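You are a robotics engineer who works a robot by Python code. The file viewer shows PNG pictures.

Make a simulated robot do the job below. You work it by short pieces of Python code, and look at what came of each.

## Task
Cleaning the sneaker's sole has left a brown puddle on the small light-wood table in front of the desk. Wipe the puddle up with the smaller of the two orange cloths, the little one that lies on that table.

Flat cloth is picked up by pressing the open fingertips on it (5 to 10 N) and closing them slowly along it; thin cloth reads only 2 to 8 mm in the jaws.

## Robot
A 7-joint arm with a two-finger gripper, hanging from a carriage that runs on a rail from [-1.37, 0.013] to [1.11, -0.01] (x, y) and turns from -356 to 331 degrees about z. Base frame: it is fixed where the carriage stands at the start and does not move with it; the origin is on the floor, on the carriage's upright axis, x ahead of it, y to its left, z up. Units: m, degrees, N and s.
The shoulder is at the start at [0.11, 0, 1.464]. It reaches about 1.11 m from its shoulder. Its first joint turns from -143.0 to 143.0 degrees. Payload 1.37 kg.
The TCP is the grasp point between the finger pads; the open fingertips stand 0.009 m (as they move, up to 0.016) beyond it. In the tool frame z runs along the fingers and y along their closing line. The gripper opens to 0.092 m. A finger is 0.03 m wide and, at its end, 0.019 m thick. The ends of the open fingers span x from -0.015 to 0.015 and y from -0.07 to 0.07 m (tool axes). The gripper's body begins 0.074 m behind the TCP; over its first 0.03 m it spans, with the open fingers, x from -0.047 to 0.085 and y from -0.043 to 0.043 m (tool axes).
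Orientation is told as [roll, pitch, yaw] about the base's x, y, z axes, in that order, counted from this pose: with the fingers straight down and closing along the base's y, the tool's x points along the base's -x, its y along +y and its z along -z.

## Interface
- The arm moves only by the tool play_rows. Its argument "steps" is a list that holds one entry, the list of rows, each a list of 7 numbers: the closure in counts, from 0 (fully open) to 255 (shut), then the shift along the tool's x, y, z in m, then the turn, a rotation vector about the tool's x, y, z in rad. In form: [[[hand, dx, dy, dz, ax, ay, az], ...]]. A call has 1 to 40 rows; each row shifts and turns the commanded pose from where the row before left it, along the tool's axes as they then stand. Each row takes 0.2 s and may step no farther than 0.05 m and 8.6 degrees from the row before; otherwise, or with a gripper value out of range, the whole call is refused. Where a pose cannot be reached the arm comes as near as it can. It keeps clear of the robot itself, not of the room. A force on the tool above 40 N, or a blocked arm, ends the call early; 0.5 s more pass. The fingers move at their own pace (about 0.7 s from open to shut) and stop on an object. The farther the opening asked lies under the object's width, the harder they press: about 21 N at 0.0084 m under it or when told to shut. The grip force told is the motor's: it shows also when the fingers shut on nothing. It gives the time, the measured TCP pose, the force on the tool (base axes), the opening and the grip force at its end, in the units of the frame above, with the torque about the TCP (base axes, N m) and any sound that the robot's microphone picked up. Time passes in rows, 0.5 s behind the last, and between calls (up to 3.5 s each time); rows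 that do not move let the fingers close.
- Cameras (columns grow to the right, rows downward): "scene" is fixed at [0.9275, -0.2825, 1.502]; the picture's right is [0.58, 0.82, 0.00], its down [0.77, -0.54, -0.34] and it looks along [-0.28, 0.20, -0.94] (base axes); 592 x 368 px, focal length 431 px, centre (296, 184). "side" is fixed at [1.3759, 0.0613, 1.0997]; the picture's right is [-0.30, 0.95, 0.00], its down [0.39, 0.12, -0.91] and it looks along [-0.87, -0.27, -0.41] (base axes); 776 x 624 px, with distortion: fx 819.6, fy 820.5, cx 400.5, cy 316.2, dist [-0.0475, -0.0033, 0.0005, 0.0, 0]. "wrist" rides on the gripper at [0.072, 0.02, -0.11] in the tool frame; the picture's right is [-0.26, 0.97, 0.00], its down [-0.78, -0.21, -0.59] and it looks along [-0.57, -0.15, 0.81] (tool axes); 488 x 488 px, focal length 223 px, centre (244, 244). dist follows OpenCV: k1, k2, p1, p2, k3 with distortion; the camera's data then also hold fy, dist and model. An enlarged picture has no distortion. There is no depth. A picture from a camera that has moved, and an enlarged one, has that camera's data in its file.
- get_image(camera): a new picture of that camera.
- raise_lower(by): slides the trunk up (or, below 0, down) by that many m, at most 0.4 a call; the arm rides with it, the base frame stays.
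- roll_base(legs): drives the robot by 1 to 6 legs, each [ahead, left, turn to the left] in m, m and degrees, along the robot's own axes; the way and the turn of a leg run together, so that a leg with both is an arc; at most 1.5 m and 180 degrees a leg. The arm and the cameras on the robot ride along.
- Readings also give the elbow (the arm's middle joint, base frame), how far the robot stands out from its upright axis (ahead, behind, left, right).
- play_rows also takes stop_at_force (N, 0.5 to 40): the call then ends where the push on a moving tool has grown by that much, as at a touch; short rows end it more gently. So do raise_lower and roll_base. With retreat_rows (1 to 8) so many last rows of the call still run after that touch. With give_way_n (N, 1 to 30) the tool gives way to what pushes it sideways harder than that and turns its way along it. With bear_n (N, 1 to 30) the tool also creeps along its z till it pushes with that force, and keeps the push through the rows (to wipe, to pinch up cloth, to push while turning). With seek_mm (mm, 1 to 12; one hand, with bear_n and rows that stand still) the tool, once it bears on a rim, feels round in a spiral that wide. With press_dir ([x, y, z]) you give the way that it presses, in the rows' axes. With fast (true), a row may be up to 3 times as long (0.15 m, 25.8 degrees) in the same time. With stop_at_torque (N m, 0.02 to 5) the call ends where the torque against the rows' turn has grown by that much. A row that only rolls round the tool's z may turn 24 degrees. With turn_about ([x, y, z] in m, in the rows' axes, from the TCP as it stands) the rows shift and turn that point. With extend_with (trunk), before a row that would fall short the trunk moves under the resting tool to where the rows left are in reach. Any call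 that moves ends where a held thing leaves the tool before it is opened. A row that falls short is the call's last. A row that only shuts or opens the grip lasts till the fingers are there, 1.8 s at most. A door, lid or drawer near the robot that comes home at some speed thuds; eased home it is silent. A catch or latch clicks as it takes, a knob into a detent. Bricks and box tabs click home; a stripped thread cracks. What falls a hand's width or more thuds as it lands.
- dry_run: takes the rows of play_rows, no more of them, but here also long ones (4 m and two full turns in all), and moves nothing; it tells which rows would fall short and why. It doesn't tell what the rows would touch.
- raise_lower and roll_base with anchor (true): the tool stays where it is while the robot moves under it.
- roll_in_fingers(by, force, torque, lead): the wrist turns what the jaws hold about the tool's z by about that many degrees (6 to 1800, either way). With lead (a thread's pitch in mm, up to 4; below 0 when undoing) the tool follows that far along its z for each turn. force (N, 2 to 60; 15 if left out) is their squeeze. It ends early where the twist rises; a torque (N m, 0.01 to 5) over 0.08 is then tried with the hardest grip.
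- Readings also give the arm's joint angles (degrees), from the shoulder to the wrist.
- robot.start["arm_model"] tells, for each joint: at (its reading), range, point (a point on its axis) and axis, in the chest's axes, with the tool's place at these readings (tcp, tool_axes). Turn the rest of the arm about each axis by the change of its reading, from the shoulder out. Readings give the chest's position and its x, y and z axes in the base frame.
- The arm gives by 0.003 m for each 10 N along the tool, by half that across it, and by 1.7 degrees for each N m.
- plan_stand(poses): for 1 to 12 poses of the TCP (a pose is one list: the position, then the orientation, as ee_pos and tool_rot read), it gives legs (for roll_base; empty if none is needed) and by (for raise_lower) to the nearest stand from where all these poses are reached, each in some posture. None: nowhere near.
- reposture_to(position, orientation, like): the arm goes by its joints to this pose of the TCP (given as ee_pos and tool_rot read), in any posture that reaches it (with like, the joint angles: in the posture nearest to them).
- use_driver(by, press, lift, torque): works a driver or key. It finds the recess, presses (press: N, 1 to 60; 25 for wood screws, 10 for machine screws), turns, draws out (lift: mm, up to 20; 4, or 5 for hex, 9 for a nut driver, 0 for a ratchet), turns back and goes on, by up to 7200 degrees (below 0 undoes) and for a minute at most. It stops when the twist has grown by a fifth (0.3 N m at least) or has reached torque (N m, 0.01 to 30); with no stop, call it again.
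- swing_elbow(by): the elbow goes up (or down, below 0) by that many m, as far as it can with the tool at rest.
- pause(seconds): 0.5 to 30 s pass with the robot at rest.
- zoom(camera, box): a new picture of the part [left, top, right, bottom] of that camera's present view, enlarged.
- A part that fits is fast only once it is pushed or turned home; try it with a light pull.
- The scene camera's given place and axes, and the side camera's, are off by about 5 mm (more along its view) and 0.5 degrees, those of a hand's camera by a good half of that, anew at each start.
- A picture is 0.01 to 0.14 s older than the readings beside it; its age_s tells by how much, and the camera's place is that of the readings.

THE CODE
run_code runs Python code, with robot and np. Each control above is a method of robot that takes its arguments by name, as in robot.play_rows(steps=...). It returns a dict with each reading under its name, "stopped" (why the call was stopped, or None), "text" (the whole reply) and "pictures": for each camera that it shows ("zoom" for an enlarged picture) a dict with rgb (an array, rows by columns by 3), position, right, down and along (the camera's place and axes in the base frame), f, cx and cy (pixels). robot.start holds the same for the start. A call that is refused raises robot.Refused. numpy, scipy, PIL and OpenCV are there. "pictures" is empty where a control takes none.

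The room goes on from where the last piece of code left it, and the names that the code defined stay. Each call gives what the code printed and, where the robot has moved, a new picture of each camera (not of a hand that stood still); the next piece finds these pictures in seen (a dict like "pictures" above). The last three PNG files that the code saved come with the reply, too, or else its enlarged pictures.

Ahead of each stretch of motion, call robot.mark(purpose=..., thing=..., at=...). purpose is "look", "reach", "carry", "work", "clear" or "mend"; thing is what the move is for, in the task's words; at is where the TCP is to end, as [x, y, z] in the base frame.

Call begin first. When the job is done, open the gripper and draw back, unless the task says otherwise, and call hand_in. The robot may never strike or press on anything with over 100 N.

Request:
begin()

```text
The code runs in /workdir/runs/start0.
time_s: 0.0
ee_pos: [0.6299, 0.0832, 0.9249]
tool_rot: [0.0, 0.0, 0.0]
contact_force: [-0.7, -0.1, 0.1]
wrist_torque: [0.01, -0.03, 0.01]
finger_gap: 0.0919
grasp_force: 0.1
joint angles: [18.1, 9.5, -35.3, 22.2, -70.1, -39.3, -16.9]
elbow: [0.4164, 0.1475, 1.1444]
trunk travel left (down, up): [-0.296, 0.285]
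robot x, y, heading: [-0.0011, 0.0009, -0.0]
stands out: [0.693, 0.14, 0.221, 0.111]
chest position: [-0.0, 0.0001, 1.3798]
chest axes: [[1.0, 0.0, 0.0], [0.0, 1.0, 0.0], [0.0, 0.0, 1.0]]
at 0 s; pictures: scene, wrist, side
```

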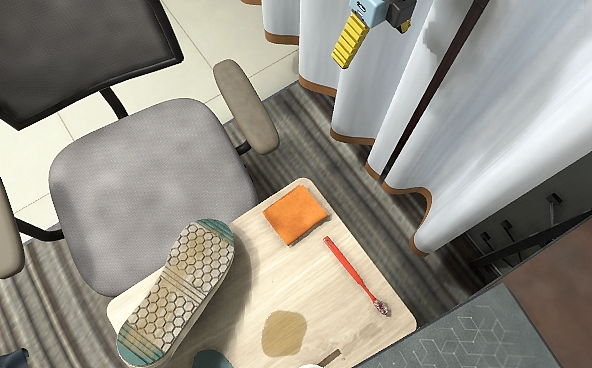

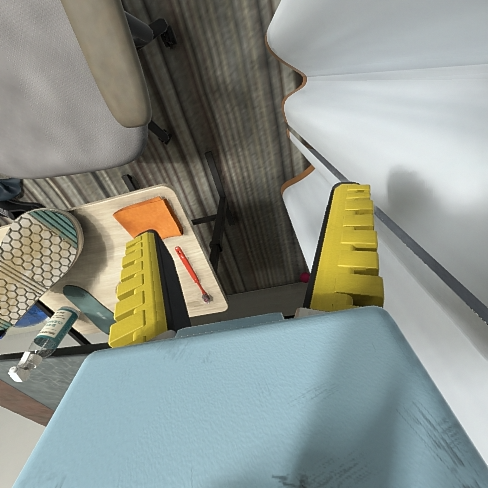

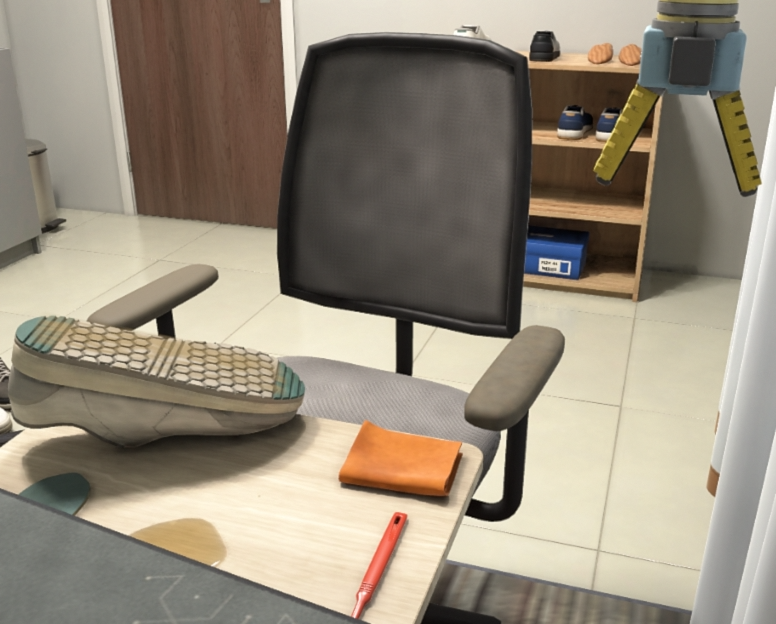

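```python
import numpy as np, cv2
from PIL import Image
print(robot.start.keys())
for k,v in robot.start.items():
    if k not in('pictures','text'): print(k,v)
for c,p in robot.start['pictures'].items():
    print(c,{k:v for k,v in p.items() if k!='rgb'})
z1=robot.zoom(camera='scene',box=[200,160,440,368])
z2=robot.zoom(camera='side',box=[300,380,520,560])
z3=robot.zoom(camera='wrist',box=[0,160,240,400])
for z in (z1,z2,z3):
    p=z['pictures']['zoom'];print(p['rgb'].shape,{k:v for k,v in p.items() if k!='rgb'})
```

```text
dict_keys(['stopped', 'text', 'time_s', 'ee_pos', 'tool_rot', 'contact_force', 'wrist_torque', 'finger_gap', 'grasp_force', 'joint angles', 'elbow', 'trunk travel left (down, up)', 'robot x, y, heading', 'stands out', 'chest position', 'chest axes', 'pictures', 'arm_model'])
stopped None
time_s 0.0
ee_pos [0.6299, 0.0832, 0.9249]
tool_rot [0.0, 0.0, 0.0]
contact_force [-0.7, -0.1, 0.1]
wrist_torque [0.01, -0.03, 0.01]
finger_gap 0.0919
grasp_force 0.1
joint angles [18.1, 9.5, -35.3, 22.2, -70.1, -39.3, -16.9]
elbow [0.4164, 0.1475, 1.1444]
trunk travel left (down, up) [-0.296, 0.285]
robot x, y, heading [-0.0011, 0.0009, -0.0]
stands out [0.693, 0.14, 0.221, 0.111]
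chest position [-0.0, 0.0001, 1.3798]
chest axes [[1.0, 0.0, 0.0], [0.0, 1.0, 0.0], [0.0, 0.0, 1.0]]
arm_model {'at': [18.06, 9.47, -35.33, 22.23, -70.11, -39.34, -16.93], 'range': [[-141.0, 141.0], [-24.0, 37.0], [-36.0, 36.0], [-17.0, 37.0], [-164.0, 164.0], [-39.0, 39.0], [-172.0, 172.0]], 'point': [[0.11, 0.0, 0.085], [0.1417, -0.0103, -0.1317], [0.21, 0.0089, -0.2406], [0.4154, 0.1472, -0.2361], [0.4729, 0.1297, -0.204], [0.6297, 0.082, -0.2414], [0.6297, 0.0821, -0.3014]], 'axis': [[0.0, 0.0, -1.0], [-0.9302, -2.8522, 0.0], [-1.6723, 0.5454, -0.9519], [1.2971, -1.8164, -3.3193], [0.8442, -0.2569, 0.4705], [-0.8729, -2.8702, -0.0007], [0.0005, 0.0001, -1.0]], 'slides': [False, False, False, False, False, False, False], 'tcp': [0.6298, 0.0821, -0.4543], 'tool_axes': [[-1.0, -0.0003, -0.0005], [-0.0003, 1.0, 0.0001], [0.0005, 0.0001, -1.0]]}
scene {'position': array([ 0.9275, -0.2825,  1.502 ]), 'right': array([0.5786, 0.8156, 0.    ]), 'down': array([ 0.7679, -0.5447, -0.3372]), 'along': array([-0.275 ,  0.1951, -0.9414]), 'f': 430.9, 'cx': 296.0, 'cy': 184.0, 'age_s': 0.035}
wrist {'position': array([0.5572, 0.103 , 1.0347]), 'right': array([2.623e-01, 9.649e-01, 5.000e-04]), 'down': array([ 0.7788, -0.212 ,  0.5904]), 'along': array([ 0.5698, -0.1544, -0.8071]), 'f': 223.2, 'cx': 244.0, 'cy': 244.0, 'age_s': 0.032}
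side {'position': array([1.3759, 0.0613, 1.0997]), 'right': array([-0.2996,  0.9541,  0.    ]), 'down': array([ 0.3872,  0.1216, -0.9139]), 'along': array([-0.872 , -0.2739, -0.4058]), 'f': 819.6, 'cx': 400.5, 'cy': 316.2, 'fy': 820.5, 'dist': array([-0.0475, -0.0033,  0.0005,  0.    ,  0.    ]), 'model': 'radial', 'age_s': 0.04}
(368, 592, 3) {'position': array([ 0.9275, -0.2825,  1.502 ]), 'right': array([0.5786, 0.8156, 0.    ]), 'down': array([ 0.7679, -0.5447, -0.3372]), 'along': array([-0.275 ,  0.1951, -0.9414]), 'f': 762.4, 'cx': 253.5, 'cy': 42.5, 'age_s': 0.035}
(628, 776, 3) {'position': array([1.3759, 0.0613, 1.0997]), 'right': array([-0.2996,  0.9541,  0.    ]), 'down': array([ 0.3872,  0.1216, -0.9139]), 'along': array([-0.872 , -0.2739, -0.4058]), 'f': 2846.7, 'cx': 354.7, 'cy': -221.5, 'age_s': 0.04}
(488, 488, 3) {'position': array([0.5572, 0.103 , 1.0347]), 'right': array([2.623e-01, 9.649e-01, 5.000e-04]), 'down': array([ 0.7788, -0.212 ,  0.5904]), 'along': array([ 0.5698, -0.1544, -0.8071]), 'f': 453.8, 'cx': 496.1, 'cy': 170.8, 'age_s': 0.032}
at 0 s; pictures: 002_zoom.png, 003_zoom.png, 004_zoom.png
```

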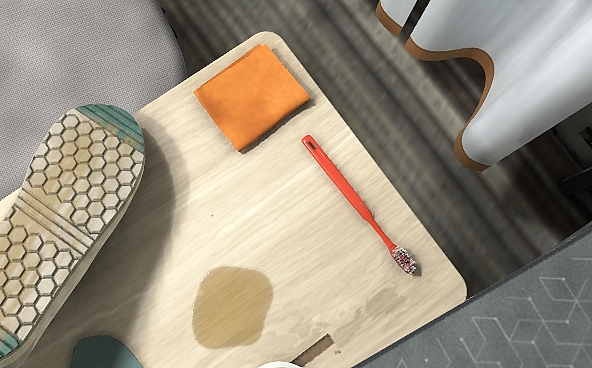

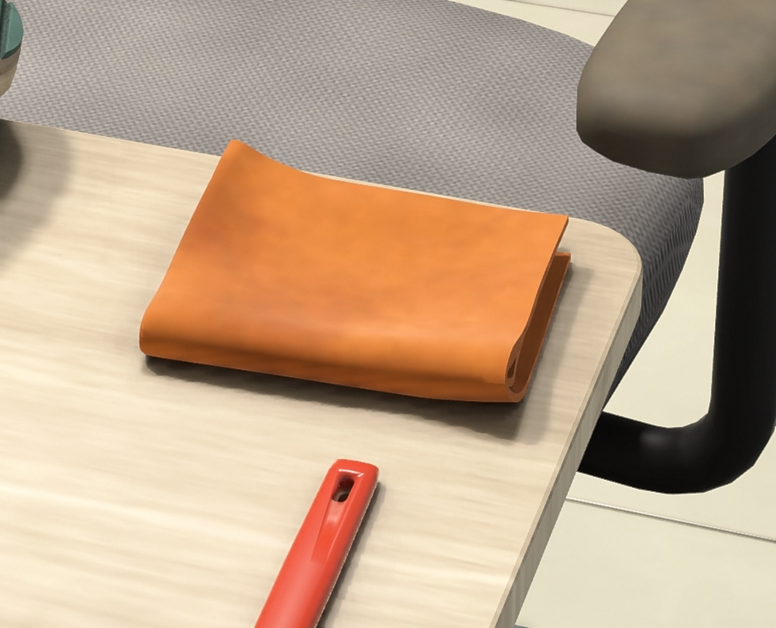

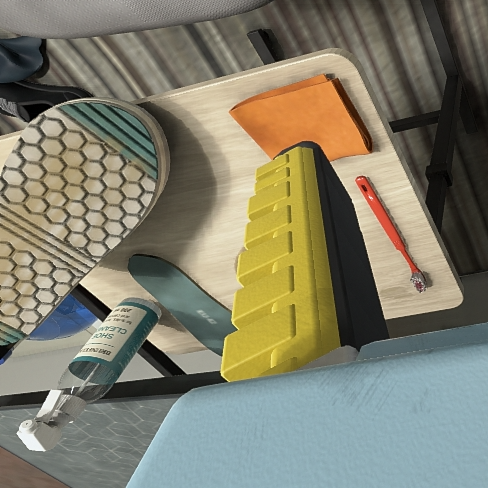

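```python
def Z(cam,box,name=None,scale=1):
    p=robot.zoom(camera=cam,box=box)['pictures']['zoom']
    if name:
        im=Image.fromarray(p['rgb'])
        if scale!=1: im=im.resize((im.width*scale,im.height*scale),Image.LANCZOS)
        im.save(name)
    return p
def ray(p,u,v):
    if 'dist' in p and p.get('dist') is not None:
        K=np.array([[p['f'],0,p['cx']],[0,p['fy'],p['cy']],[0,0,1]])
        x,y=cv2.undistortPoints(np.array([[[u,v]]],float),K,np.array(p['dist']))[0,0]
    else:
        x,y=(u-p['cx'])/p['f'],(v-p['cy'])/p['f']
    d=p['along']+x*p['right']+y*p['down']
    return np.array(p['position']),d/np.linalg.norm(d)
def tri(*obs):
    A=np.zeros((3,3));b=np.zeros(3);R=[ray(*o) for o in obs]
    for o,d in R:
        M=np.eye(3)-np.outer(d,d);A+=M;b+=M@o
    x=np.linalg.solve(A,b)
    return x.round(4),[round(float(np.linalg.norm(np.cross(x-o,d))),4) for o,d in R]
def onz(p,u,v,z):
    o,d=ray(p,u,v);return (o+d*(z-o[2])/d[2]).round(4)
def proj(p,X):
    r=np.array(X)-p['position'];return np.array([p['cx']+p['f']*(r@p['right'])/(r@p['along']),p['cy']+p['f']*(r@p['down'])/(r@p['along'])])
P1,P2,P3=[z['pictures']['zoom'] for z in (z1,z2,z3)]
print('brush hole',tri((P1,311,144),(P2,343,489),(P3,362,184)))
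print('cloth corner',tri((P1,194,91),(P2,235,141),(P3,229,111)))
print('cloth corner',tri((P1,266,44),(P2,568,216),(P3,326,74)))
print('cloth corner',tri((P1,310,98),(P2,520,385),(P3,371,151)))
print('cloth corner',tri((P1,240,152),(P2,141,340)))
A=Z('scene',[245,170,345,255],'a.png',2)
B=Z('scene',[225,283,365,368],'b.png',2)
C=Z('side',[0,420,260,624],'c.png')
```

```text
brush hole (array([ 0.8143, -0.1199,  0.6394]), [0.0016, 0.0016, 0.0004])
cloth corner (array([ 0.6895, -0.1944,  0.6564]), [0.0031, 0.0026, 0.0015])
cloth corner (array([ 0.6854, -0.0926,  0.6463]), [0.0026, 0.0023, 0.0011])
cloth corner (array([ 0.7711, -0.0874,  0.6482]), [0.0041, 0.0043, 0.001])
cloth corner (array([ 0.7743, -0.1914,  0.6424]), [0.0024, 0.0024])
at 0 s; pictures: a.png, b.png, c.png
```

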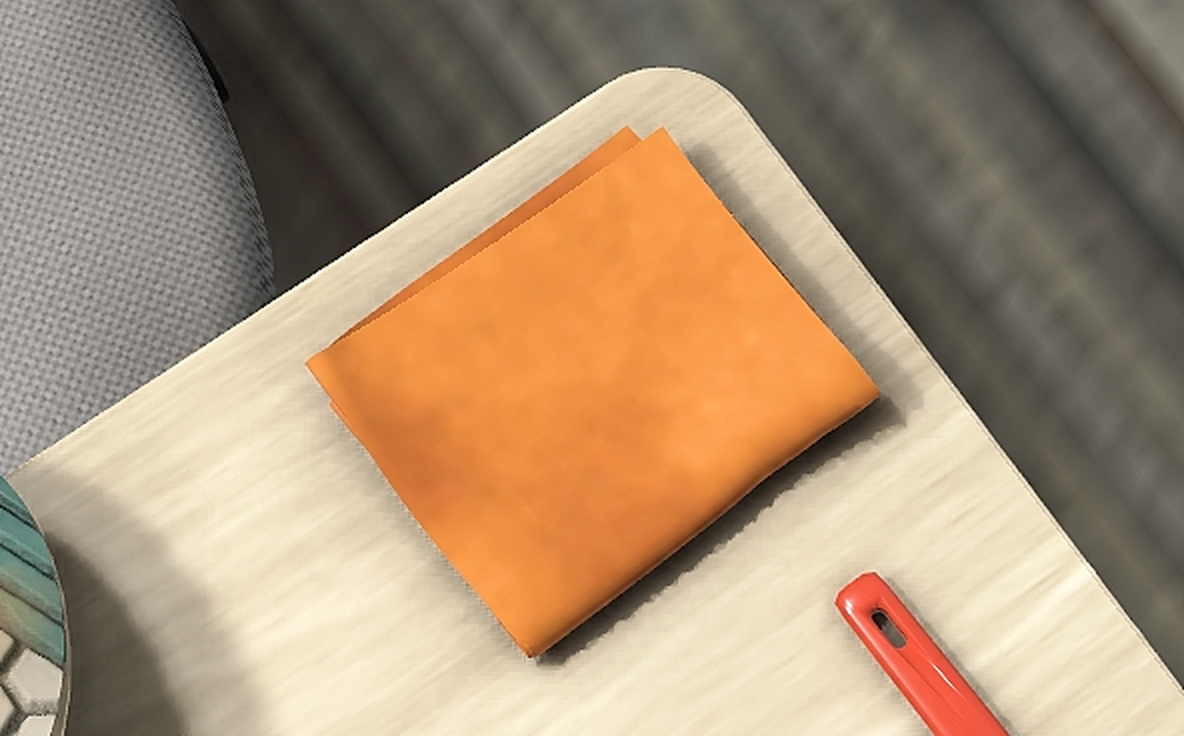

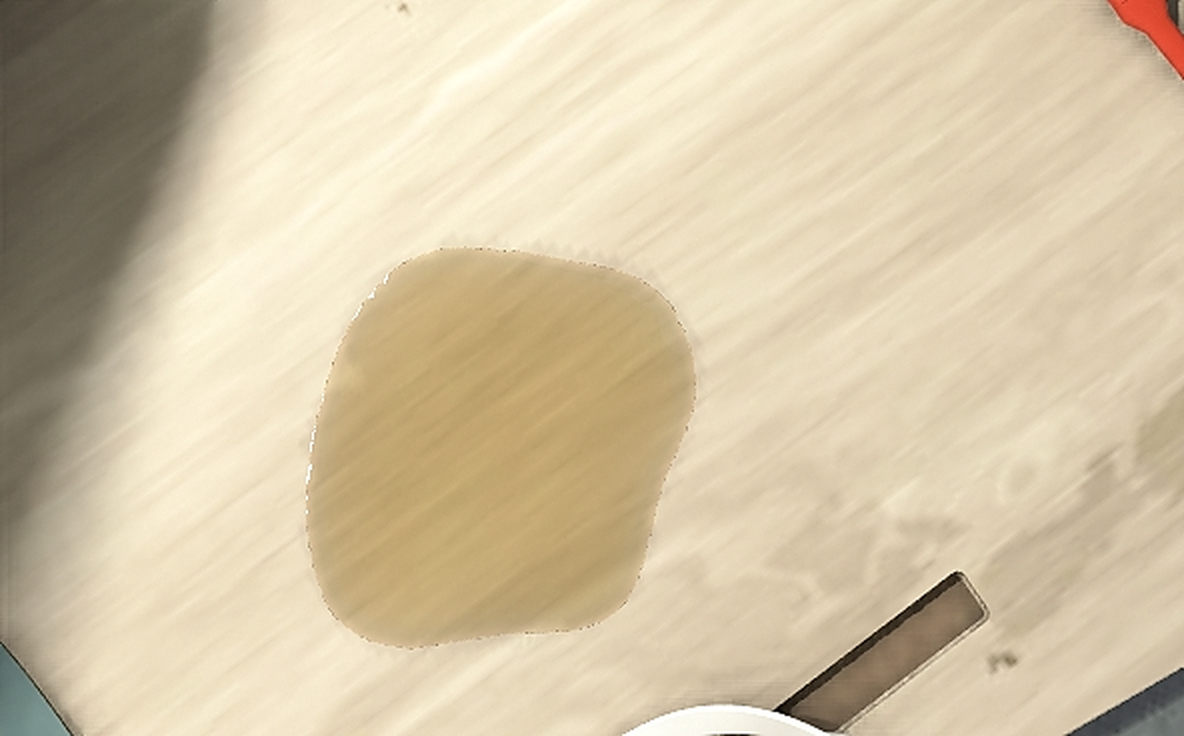

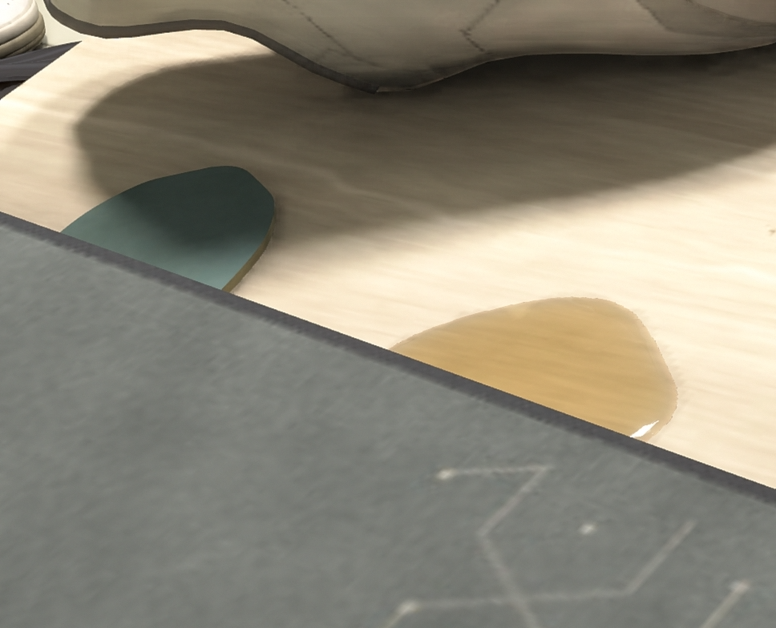

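```python
print('speck',tri((B,403/2,8/2),(C,772,231)))
S0=robot.start['pictures']
zt=0.632
pud=[(440,249),(600,266),(660,290),(694,370),(662,490),(630,600),(580,628),(410,648),(335,615),(308,500),(330,370),(385,280)]
PUD=np.array([onz(B,u/2,v/2,zt) for u,v in pud]);print(PUD,PUD.mean(0))
print('side pud',[onz(C,u,v,zt) for u,v in [(390,347),(590,298),(640,320),(677,400),(650,440)]])
print('slot',onz(B,960/2,573/2,zt),onz(B,988/2,615/2,zt),onz(B,780/2,708/2,zt))
print('table corners',[onz(S0['scene'],u,v,zt) for u,v in [(305,176),(418,327),(105,306)]])
print('brush',onz(P1,306,137,0.638),onz(P1,414,275,0.638))
print('insole',[onz(P1,u,v,zt) for u,v in [(75,350),(100,336),(125,345),(143,367)]])
print('insole w',[onz(P3,u,v,zt) for u,v in [(128,262),(165,260),(230,312),(220,355)]])
print('bottle base',onz(P3,143,310,zt))
print('shoe',[onz(P1,u,v,0.70) for u,v in [(100,104),(143,135),(135,190),(100,250),(50,320),(15,355)]])
D=Z('wrist',[0,270,130,400],'a.png',2)
E=Z('scene',[270,320,370,368],'b.png',2)
F=Z('wrist',[150,230,330,350],'c.png',2)
```

```text
speck (array([ 0.8137, -0.2572,  0.6345]), [0.0026, 0.0026])
[[ 0.8646 -0.283   0.632 ]
 [ 0.8889 -0.2552  0.632 ]
 [ 0.9012 -0.2471  0.632 ]
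 [ 0.9198 -0.2509  0.632 ]
 [ 0.9364 -0.2718  0.632 ]
 [ 0.951  -0.291   0.632 ]
 [ 0.9493 -0.3035  0.632 ]
 [ 0.9308 -0.3366  0.632 ]
 [ 0.9156 -0.3463  0.632 ]
 [ 0.8921 -0.3378  0.632 ]
 [ 0.8719 -0.3183  0.632 ]
 [ 0.863  -0.2971  0.632 ]] [ 0.90705    -0.29488333  0.632     ]
side pud [array([ 0.896, -0.341,  0.632]), array([ 0.8571, -0.2955,  0.632 ]), array([ 0.862 , -0.2753,  0.632 ]), array([ 0.8913, -0.2467,  0.632 ]), array([ 0.9089, -0.2458,  0.632 ])]
slot [ 0.989  -0.2278  0.632 ] [ 0.9995 -0.228   0.632 ] [ 0.9882 -0.277   0.632 ]
table corners [array([ 0.6696, -0.0757,  0.632 ]), array([ 1.0462, -0.0799,  0.632 ]), array([ 0.664 , -0.5515,  0.632 ])]
brush [ 0.8045 -0.121   0.638 ] [ 0.9945 -0.1164  0.638 ]
insole [array([ 0.8461, -0.4566,  0.632 ]), array([ 0.8496, -0.4277,  0.632 ]), array([ 0.8726, -0.4107,  0.632 ]), array([ 0.9018, -0.4068,  0.632 ])]
insole w [array([ 0.8574, -0.4697,  0.632 ]), array([ 0.8668, -0.4212,  0.632 ]), array([ 0.9823, -0.4046,  0.632 ]), array([ 1.0724, -0.4839,  0.632 ])]
bottle base [ 0.9459 -0.5207  0.632 ]
shoe [array([ 0.6546, -0.2933,  0.7   ]), array([ 0.7106, -0.2737,  0.7   ]), array([ 0.7551, -0.312 ,  0.7   ]), array([ 0.7858, -0.3736,  0.7   ]), array([ 0.8145, -0.449 ,  0.7   ]), array([ 0.8226, -0.493 ,  0.7   ])]
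at 0 s; pictures: a.png, b.png, c.png
```

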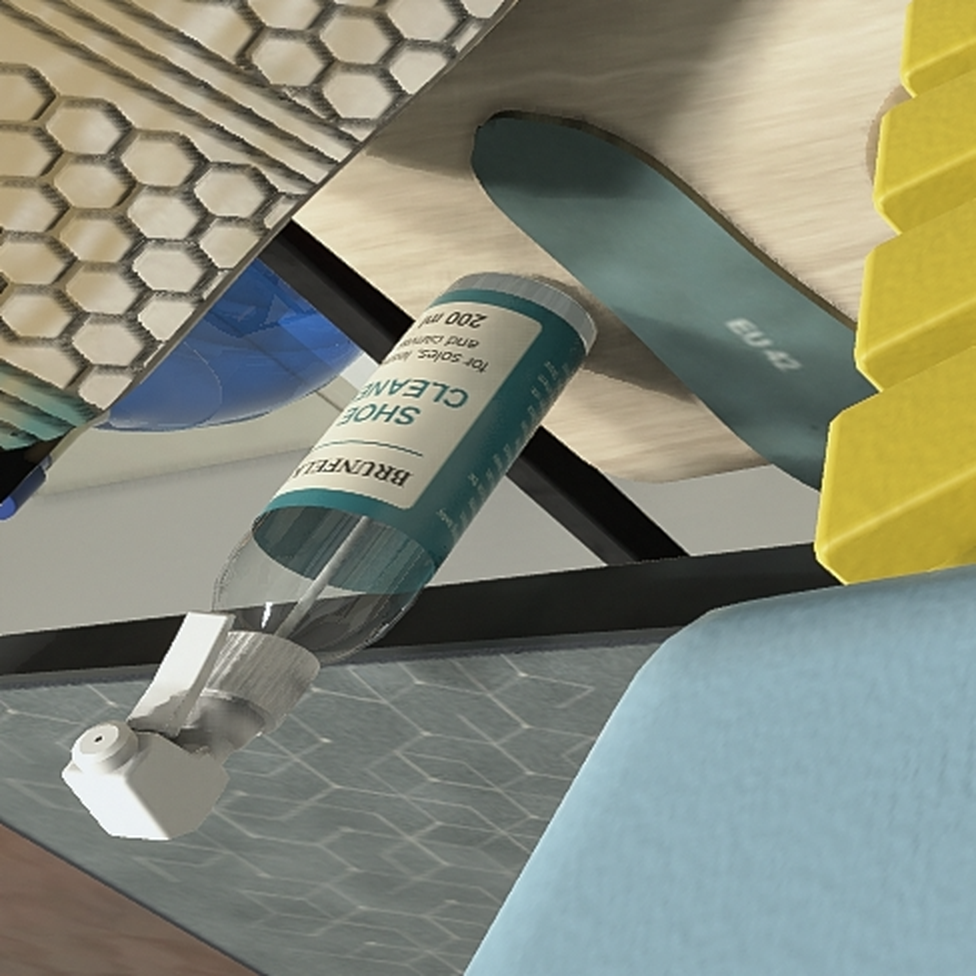

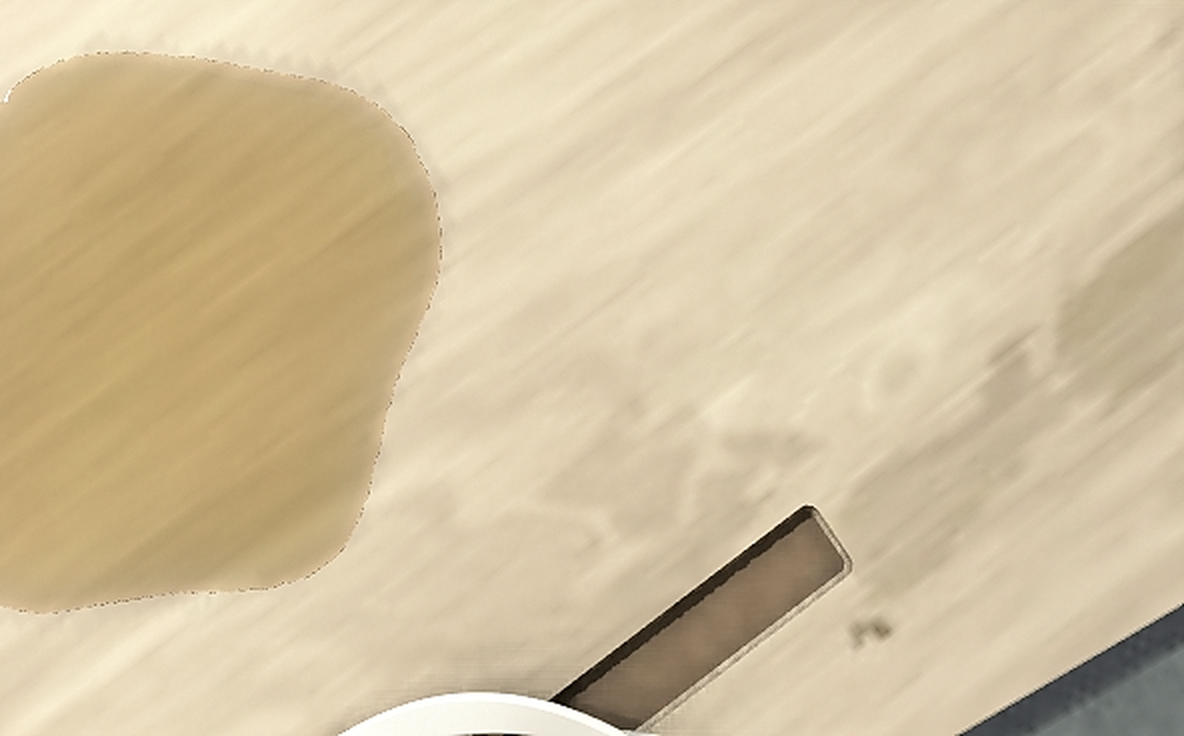

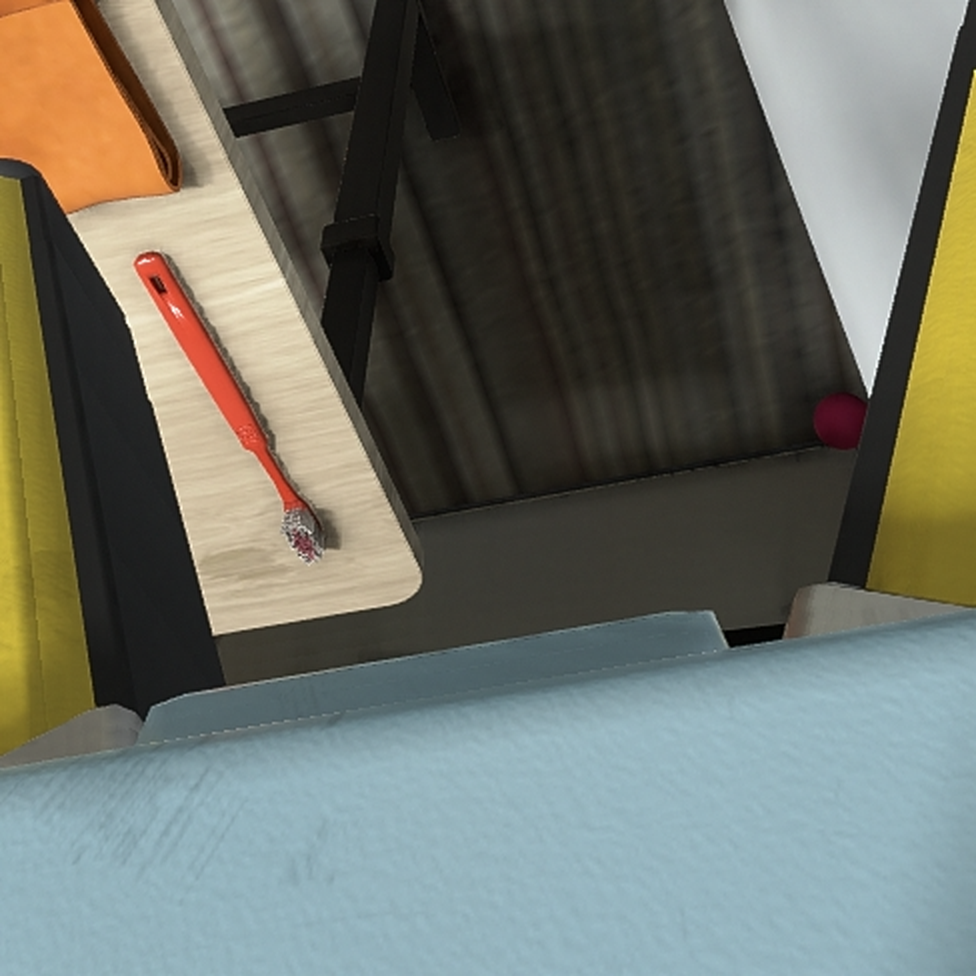

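```python
sc,sd,wr=S0['scene'],S0['side'],S0['wrist']
print('chair back low',tri((sc,18,128),(sd,280,292)),tri((sc,183,58),(sd,515,335)))
print('armrest',tri((sc,268,150),(sd,487,420),(wr,138,125)),tri((sc,224,62),(sd,545,328)))
for u,v in [(310,45),(525,55)]:
    o,d=ray(sd,u,v)
    print('back top',[(o+d*(x-o[0])/d[0]).round(3) for x in (0.05,0.15)])
print('curtain hem',[onz(sc,u,v,0.03) for u,v in [(266,38),(300,82),(332,135),(366,170),(412,250)]])
print('curtain tri',tri((sc,412,250),(wr,281,190)),tri((sc,366,170),(wr,284,102)))
# desk edge line
def plane(p,a,b):
    o,d1=ray(p,*a);_,d2=ray(p,*b);n=np.cross(d1,d2);return o,n/np.linalg.norm(n)
o2,n2=plane(C,(0,211),(776,489))
for uv in [(352,367),(500,282)]:
    o,d=ray(sc,*uv);t=((o2-o)@n2)/(d@n2);print('desk edge',(o+d*t).round(3))
for h in (0.64,0.67,0.70):
    print(h,[onz(E,u/2,v/2,h) for u,v in [(337,735),(480,692),(635,735)]])
poses=[[0.73,-0.141,0.72,0,0,0],[0.73,-0.141,0.635,0,0,0],[0.84,-0.36,0.635,0,0,0],[0.95,-0.36,0.635,0,0,0],[0.95,-0.22,0.635,0,0,0],[0.84,-0.22,0.635,0,0,0],[0.9,-0.29,0.75,0,0,0],[0.73,-0.141,0.82,0,0,0]]
print(robot.plan_stand(poses=poses)['text'])
G=Z('side',[420,425,490,505],'a.png')
```

```text
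chair back low (array([ 0.1201, -0.5637,  0.533 ]), [0.0003, 0.0003]) (array([ 0.1806, -0.121 ,  0.5358]), [0.0005, 0.0005])
armrest (array([ 0.5638, -0.0931,  0.6019]), [0.008, 0.0047, 0.0059]) (array([ 0.3089, -0.0589,  0.6135]), [0.0002, 0.0002])
back top [array([ 0.05 , -0.515,  0.96 ]), array([ 0.15 , -0.471,  0.971])]
back top [array([ 0.05 , -0.151,  0.956]), array([ 0.15 , -0.135,  0.967])]
curtain hem [array([-0.0966,  0.2921,  0.03  ]), array([0.1563, 0.2841, 0.03  ]), array([0.4157, 0.2476, 0.03  ]), array([0.6017, 0.2638, 0.03  ]), array([0.9251, 0.2085, 0.03  ])]
curtain tri (array([0.9263, 0.151 , 0.2071]), [0.0018, 0.0018]) (array([0.6405, 0.208 , 0.1922]), [0.0052, 0.0052])
desk edge [ 1.016 -0.234  0.746]
desk edge [1.056 0.056 0.748]
0.64 [array([ 0.972 , -0.3085,  0.64  ]), array([ 0.9799, -0.2867,  0.64  ]), array([ 0.9989, -0.2706,  0.64  ])]
0.67 [array([ 0.9705, -0.3076,  0.67  ]), array([ 0.9781, -0.2865,  0.67  ]), array([ 0.9964, -0.2711,  0.67  ])]
0.7 [array([ 0.9689, -0.3067,  0.7   ]), array([ 0.9762, -0.2864,  0.7   ]), array([ 0.9939, -0.2715,  0.7   ])]
legs: [[0.2894, -0.0027, 0.0], [0.0, 0.0, -15.0]]
by: -0.1
at 0 s; pictures: scene, wrist, side, a.png
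```

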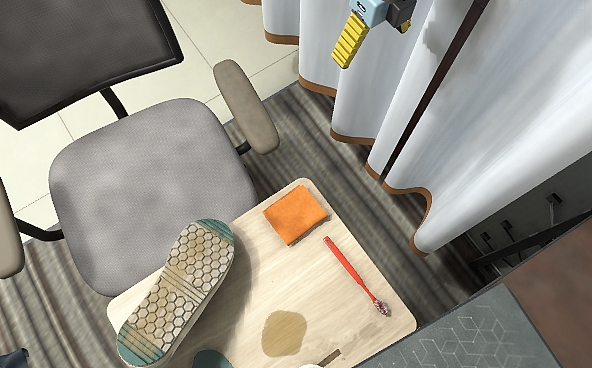

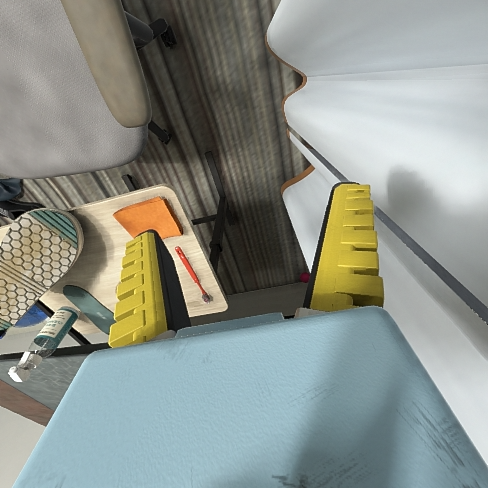

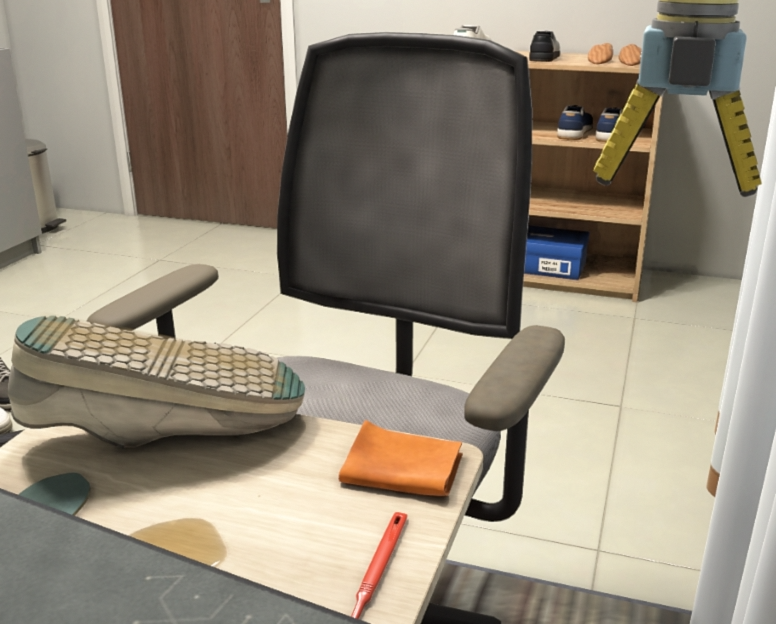

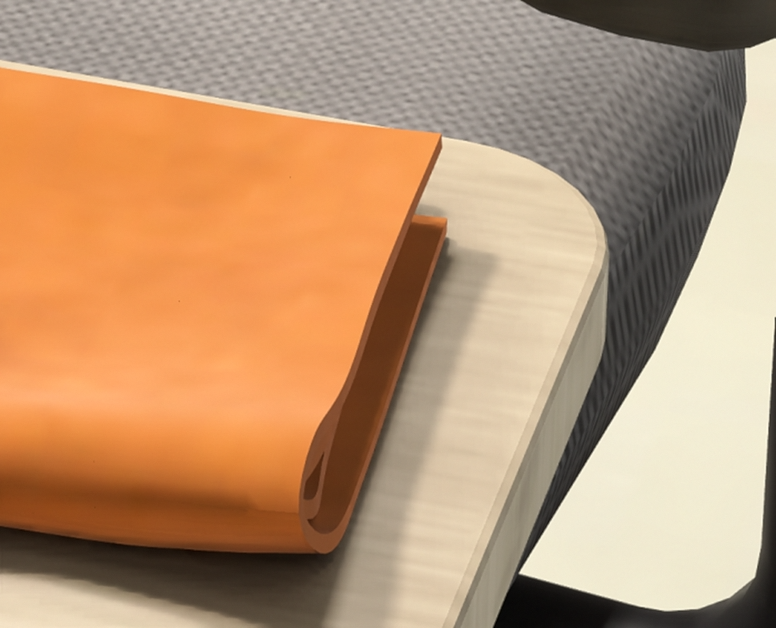

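```python
from scipy.spatial.transform import Rotation as Rot
from scipy.optimize import least_squares
M=robot.start['arm_model']
AT=np.array(M['at']);RG=np.array(M['range']);PT=np.array(M['point']);AX=np.array(M['axis'])
R0=np.diag([-1.,1,-1])
def Rtool(rpy): return Rot.from_euler('xyz',rpy,degrees=True).as_matrix()@R0
def fk(q):
    R=np.eye(3);t=np.zeros(3);pts=[]
    for i in range(7):
        pts.append(R@PT[i]+t)
        Ri=Rot.from_rotvec(AX[i]*np.radians(q[i]-AT[i])).as_matrix()
        t=R@(PT[i]-Ri@PT[i])+t;R=R@Ri
    return R@np.array(M['tcp'])+t,R@np.array(M['tool_axes']).T,np.array(pts)
mid=RG.mean(1);half=(RG[:,1]-RG[:,0])/2
def ik(P,rpy,stand,q0):
    bx,h,dz=stand;Rb=Rot.from_euler('z',h,degrees=True).as_matrix();c=np.array([bx,-0.009*bx,1.3798+dz])
    Pl=Rb.T@(np.array(P)-c);Rl=Rb.T@Rtool(rpy)
    def f(q):
        p,R,_=fk(q)
        return np.r_[(p-Pl)*100,Rot.from_matrix(R@Rl.T).as_rotvec()*30,0.05*((q-mid)/half)**3,0.002*(q-q0)/half]
    r=least_squares(f,np.clip(q0,RG[:,0]+.01,RG[:,1]-.01),bounds=(RG[:,0],RG[:,1]))
    p,R,pts=fk(r.x)
    return r.x,np.linalg.norm(p-Pl),(Rb@pts.T).T+c
for stand in [(0.11,-20,-0.2),(0.11,-20,-0.29),(0.2,-20,-0.2),(0.25,-20,-0.2),(0.29,-15,-0.1),(0.29,-20,-0.2)]:
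    print(stand);q=AT.copy()
    for P in [(0.73,-0.141,0.72),(0.73,-0.141,0.64),(0.88,-0.22,0.64),(0.93,-0.36,0.64)]:
        q,e,pts=ik(P,[0,0,0],stand,q);print('  ',P,q.round(0),round(e,4),pts[3].round(2),pts[2].round(2))
```

```text
(0.11, -20, -0.2)
   (0.73, -0.141, 0.72) [ 19.   9. -35.  22. -70. -39. -36.] 0.0 [ 0.55 -0.01  0.94] [ 0.31 -0.06  0.94]
   (0.73, -0.141, 0.64) [ 16.   8. -28.  22. -54. -37. -33.] 0.0 [ 0.54 -0.02  0.88] [ 0.3  -0.06  0.93]
   (0.88, -0.22, 0.64) [  8.  16.  -7.  13.  -9. -31. -18.] 0.0704 [ 0.58 -0.13  0.94] [ 0.34 -0.06  0.97]
   (0.93, -0.36, 0.64) [ 17.  17.  -7.  13.  -8. -29. -27.] 0.1374 [ 0.56 -0.19  0.95] [ 0.34 -0.08  0.97]
(0.11, -20, -0.29)
   (0.73, -0.141, 0.72) [ 12.  11. -36.  24. -78. -39. -41.] 0.0333 [0.55 0.03 0.88] [ 0.32 -0.06  0.85]
   (0.73, -0.141, 0.64) [ 19.   9. -36.  22. -71. -39. -36.] 0.0033 [ 0.55 -0.01  0.86] [ 0.31 -0.07  0.85]
   (0.88, -0.22, 0.64) [  8.  19.  -8.  13.  -8. -34. -18.] 0.0543 [ 0.59 -0.13  0.9 ] [ 0.35 -0.07  0.89]
   (0.93, -0.36, 0.64) [ 17.  19.  -7.  13.  -7. -32. -27.] 0.1203 [ 0.57 -0.19  0.9 ] [ 0.35 -0.09  0.89]
(0.2, -20, -0.2)
   (0.73, -0.141, 0.72) [  8.   8. -36.  30. -87. -39. -61.] 0.0063 [0.62 0.06 0.93] [ 0.39 -0.04  0.93]
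   (0.73, -0.141, 0.64) [  9.   5. -31.  29. -71. -39. -56.] 0.0 [0.6  0.04 0.87] [ 0.38 -0.04  0.93]
   (0.88, -0.22, 0.64) [ 10.  16.  -7.  13. -10. -33. -20.] 0.0122 [ 0.67 -0.14  0.93] [ 0.43 -0.07  0.97]
   (0.93, -0.36, 0.64) [ 20.  17.  -7.  13.  -9. -31. -30.] 0.0794 [ 0.65 -0.2   0.94] [ 0.43 -0.09  0.97]
(0.25, -20, -0.2)
   (0.73, -0.141, 0.72) [  4.   8. -36.  34. -95. -39. -73.] 0.0052 [0.66 0.08 0.93] [ 0.44 -0.04  0.93]
   (0.73, -0.141, 0.64) [  7.   4. -32.  33. -77. -39. -67.] 0.0 [0.64 0.07 0.87] [ 0.42 -0.03  0.93]
   (0.88, -0.22, 0.64) [ 13.  20.  -7.   4.  -8. -25. -18.] 0.0 [ 0.72 -0.17  1.01] [ 0.49 -0.08  0.99]
   (0.93, -0.36, 0.64) [ 22.  16.  -7.  13.  -9. -32. -32.] 0.049 [ 0.69 -0.21  0.94] [ 0.47 -0.09  0.97]
(0.29, -15, -0.1)
   (0.73, -0.141, 0.72) [ 13.   2. -32.  35. -78. -38. -76.] 0.0 [0.68 0.08 0.95] [ 0.46 -0.02  1.03]
   (0.73, -0.141, 0.64) [ 20.  -1. -29.  32. -62. -35. -67.] 0.0 [0.65 0.06 0.91] [ 0.44 -0.01  1.02]
   (0.88, -0.22, 0.64) [ 20.  15.  -7.   6. -11. -23. -21.] 0.0 [ 0.74 -0.17  1.02] [ 0.52 -0.07  1.06]
   (0.93, -0.36, 0.64) [ 29.  13.  -7.  13. -10. -28. -36.] 0.0568 [ 0.71 -0.21  0.98] [ 0.5  -0.08  1.05]
(0.29, -20, -0.2)
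   (0.73, -0.141, 0.72) [   3.    8.  -36.   36. -101.  -39.  -83.] 0.003 [0.7  0.09 0.93] [ 0.49 -0.04  0.94]
   (0.73, -0.141, 0.64) [  5.   4. -32.  35. -82. -39. -76.] 0.0 [0.68 0.08 0.86] [ 0.46 -0.03  0.93]
   (0.88, -0.22, 0.64) [ 24.   8. -28.  22. -56. -38. -44.] 0.0 [ 0.72 -0.06  0.88] [ 0.48 -0.07  0.93]
   (0.93, -0.36, 0.64) [ 23.  16.  -7.  13. -10. -32. -34.] 0.0257 [ 0.72 -0.22  0.93] [ 0.51 -0.1   0.97]
at 0 s; pictures: none, as the robot has not moved
```

```python
last=robot.start
def show(r):
    global last
    last=r
    print({k:r[k] for k in ('stopped','time_s','ee_pos','tool_rot','contact_force','finger_gap','grasp_force','joint angles','elbow','robot x, y, heading','trunk travel left (down, up)') if k in r})
    return r
def rows_from(poses,start=None):
    # poses: list of (pos, rpy, hand)
    p,R=(np.array(last['ee_pos']),Rtool(last['tool_rot'])) if start is None else (np.array(start[0]),Rtool(start[1]))
    rows=[]
    for P,rpy,h in poses:
        Rn=Rtool(rpy);P=np.array(P,float)
        rows.append([int(round(h)),*map(float,R.T@(P-p)),*map(float,Rot.from_matrix(R.T@Rn).as_rotvec())]);p,R=P,Rn
    return rows
def ease(n): 
    s=np.arange(1,n+1)/n;return 0.5-0.5*np.cos(np.pi*s)
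def line(P,rpy,h0,h1,n):
    p0=np.array(last['ee_pos']);r0=np.array(last['tool_rot'])
    return [(p0+(np.array(P)-p0)*s,r0+(np.array(rpy)-r0)*s,h0+(h1-h0)*s) for s in ease(n)]
robot.mark(purpose='reach',thing='the small orange cloth',at=[0.73,-0.141,0.925])
r=show(robot.roll_base(legs=[[0.11,0.0,-20.0]]));print(r['text'])
```

```text
{'stopped': None, 'time_s': 1.3, 'ee_pos': [0.7318, -0.1431, 0.926], 'tool_rot': [0.1, 0.0, -20.1], 'contact_force': [-0.8, -0.3, 0.8], 'finger_gap': 0.0919, 'grasp_force': 0.0, 'joint angles': [18.2, 9.5, -35.3, 22.2, -70.0, -39.4, -16.9], 'elbow': [0.5527, -0.0088, 1.1444], 'robot x, y, heading': [0.1093, -0.0003, -20.4], 'trunk travel left (down, up)': [-0.296, 0.285]}
time_s: 1.3
ee_pos: [0.7318, -0.1431, 0.926]
tool_rot: [0.1, 0.0, -20.1]
contact_force: [-0.8, -0.3, 0.8]
wrist_torque: [0.09, 0.01, 0.0]
finger_gap: 0.0919
grasp_force: 0.0
joint angles: [18.2, 9.5, -35.3, 22.2, -70.0, -39.4, -16.9]
elbow: [0.5527, -0.0088, 1.1444]
trunk travel left (down, up): [-0.296, 0.285]
robot x, y, heading: [0.1093, -0.0003, -20.4]
stands out: [0.695, 0.139, 0.219, 0.111]
chest position: [0.1103, -0.0018, 1.3797]
chest axes: [[0.9386, -0.3451, 0.001], [0.3451, 0.9386, -0.0005], [-0.0007, 0.0008, 1.0]]
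at 1 s; pictures: scene, wrist, side
```

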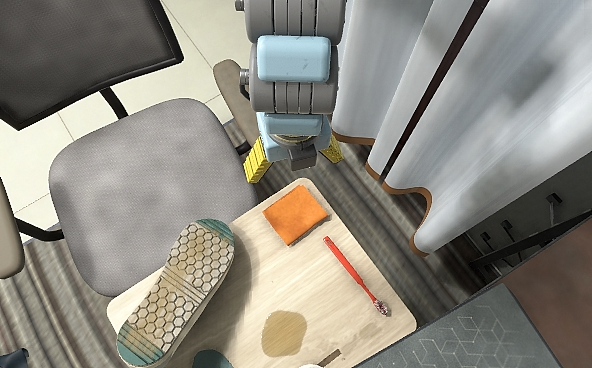

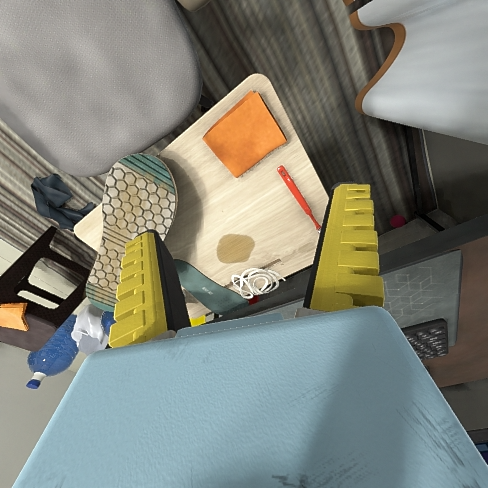

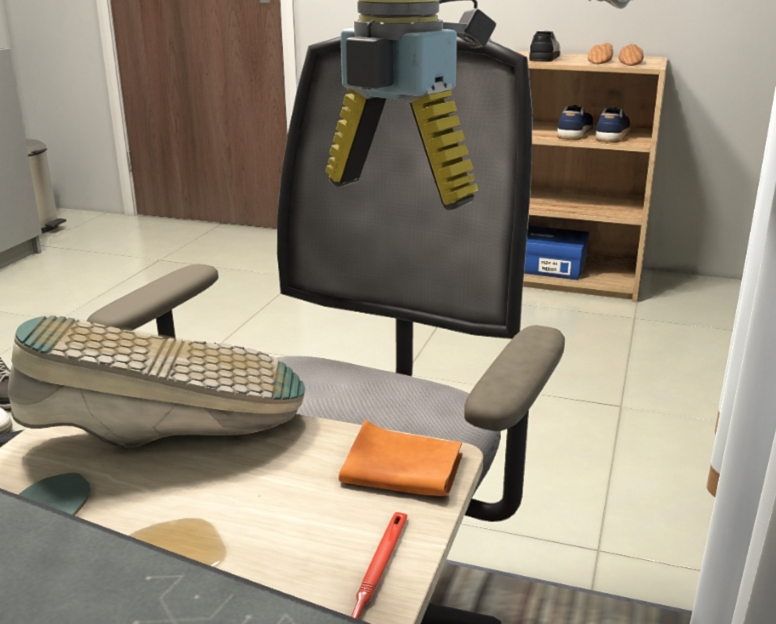

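```python
W1=Z('wrist',[185,70,305,190],'a.png',2)
W2=Z('wrist',[170,195,310,335],'b.png',2)
for dz in (0.286,0.19,0.15):
    print(dz,robot.dry_run(steps=[rows_from([([0.73,-0.141,0.926-dz],[0,0,2],0)])])['text'])
print(robot.plan_stand(poses=[[0.73,-0.141,0.635,0,0,2],[0.73,-0.141,0.75,0,0,2]])['text'])
```

```text
0.286 every row is in reach
0.19 every row is in reach
0.15 every row is in reach
legs: [[0.0285, 0.0102, 0.0]]
by: -0.1
at 1 s; pictures: scene, wrist, side, a.png, b.png
```

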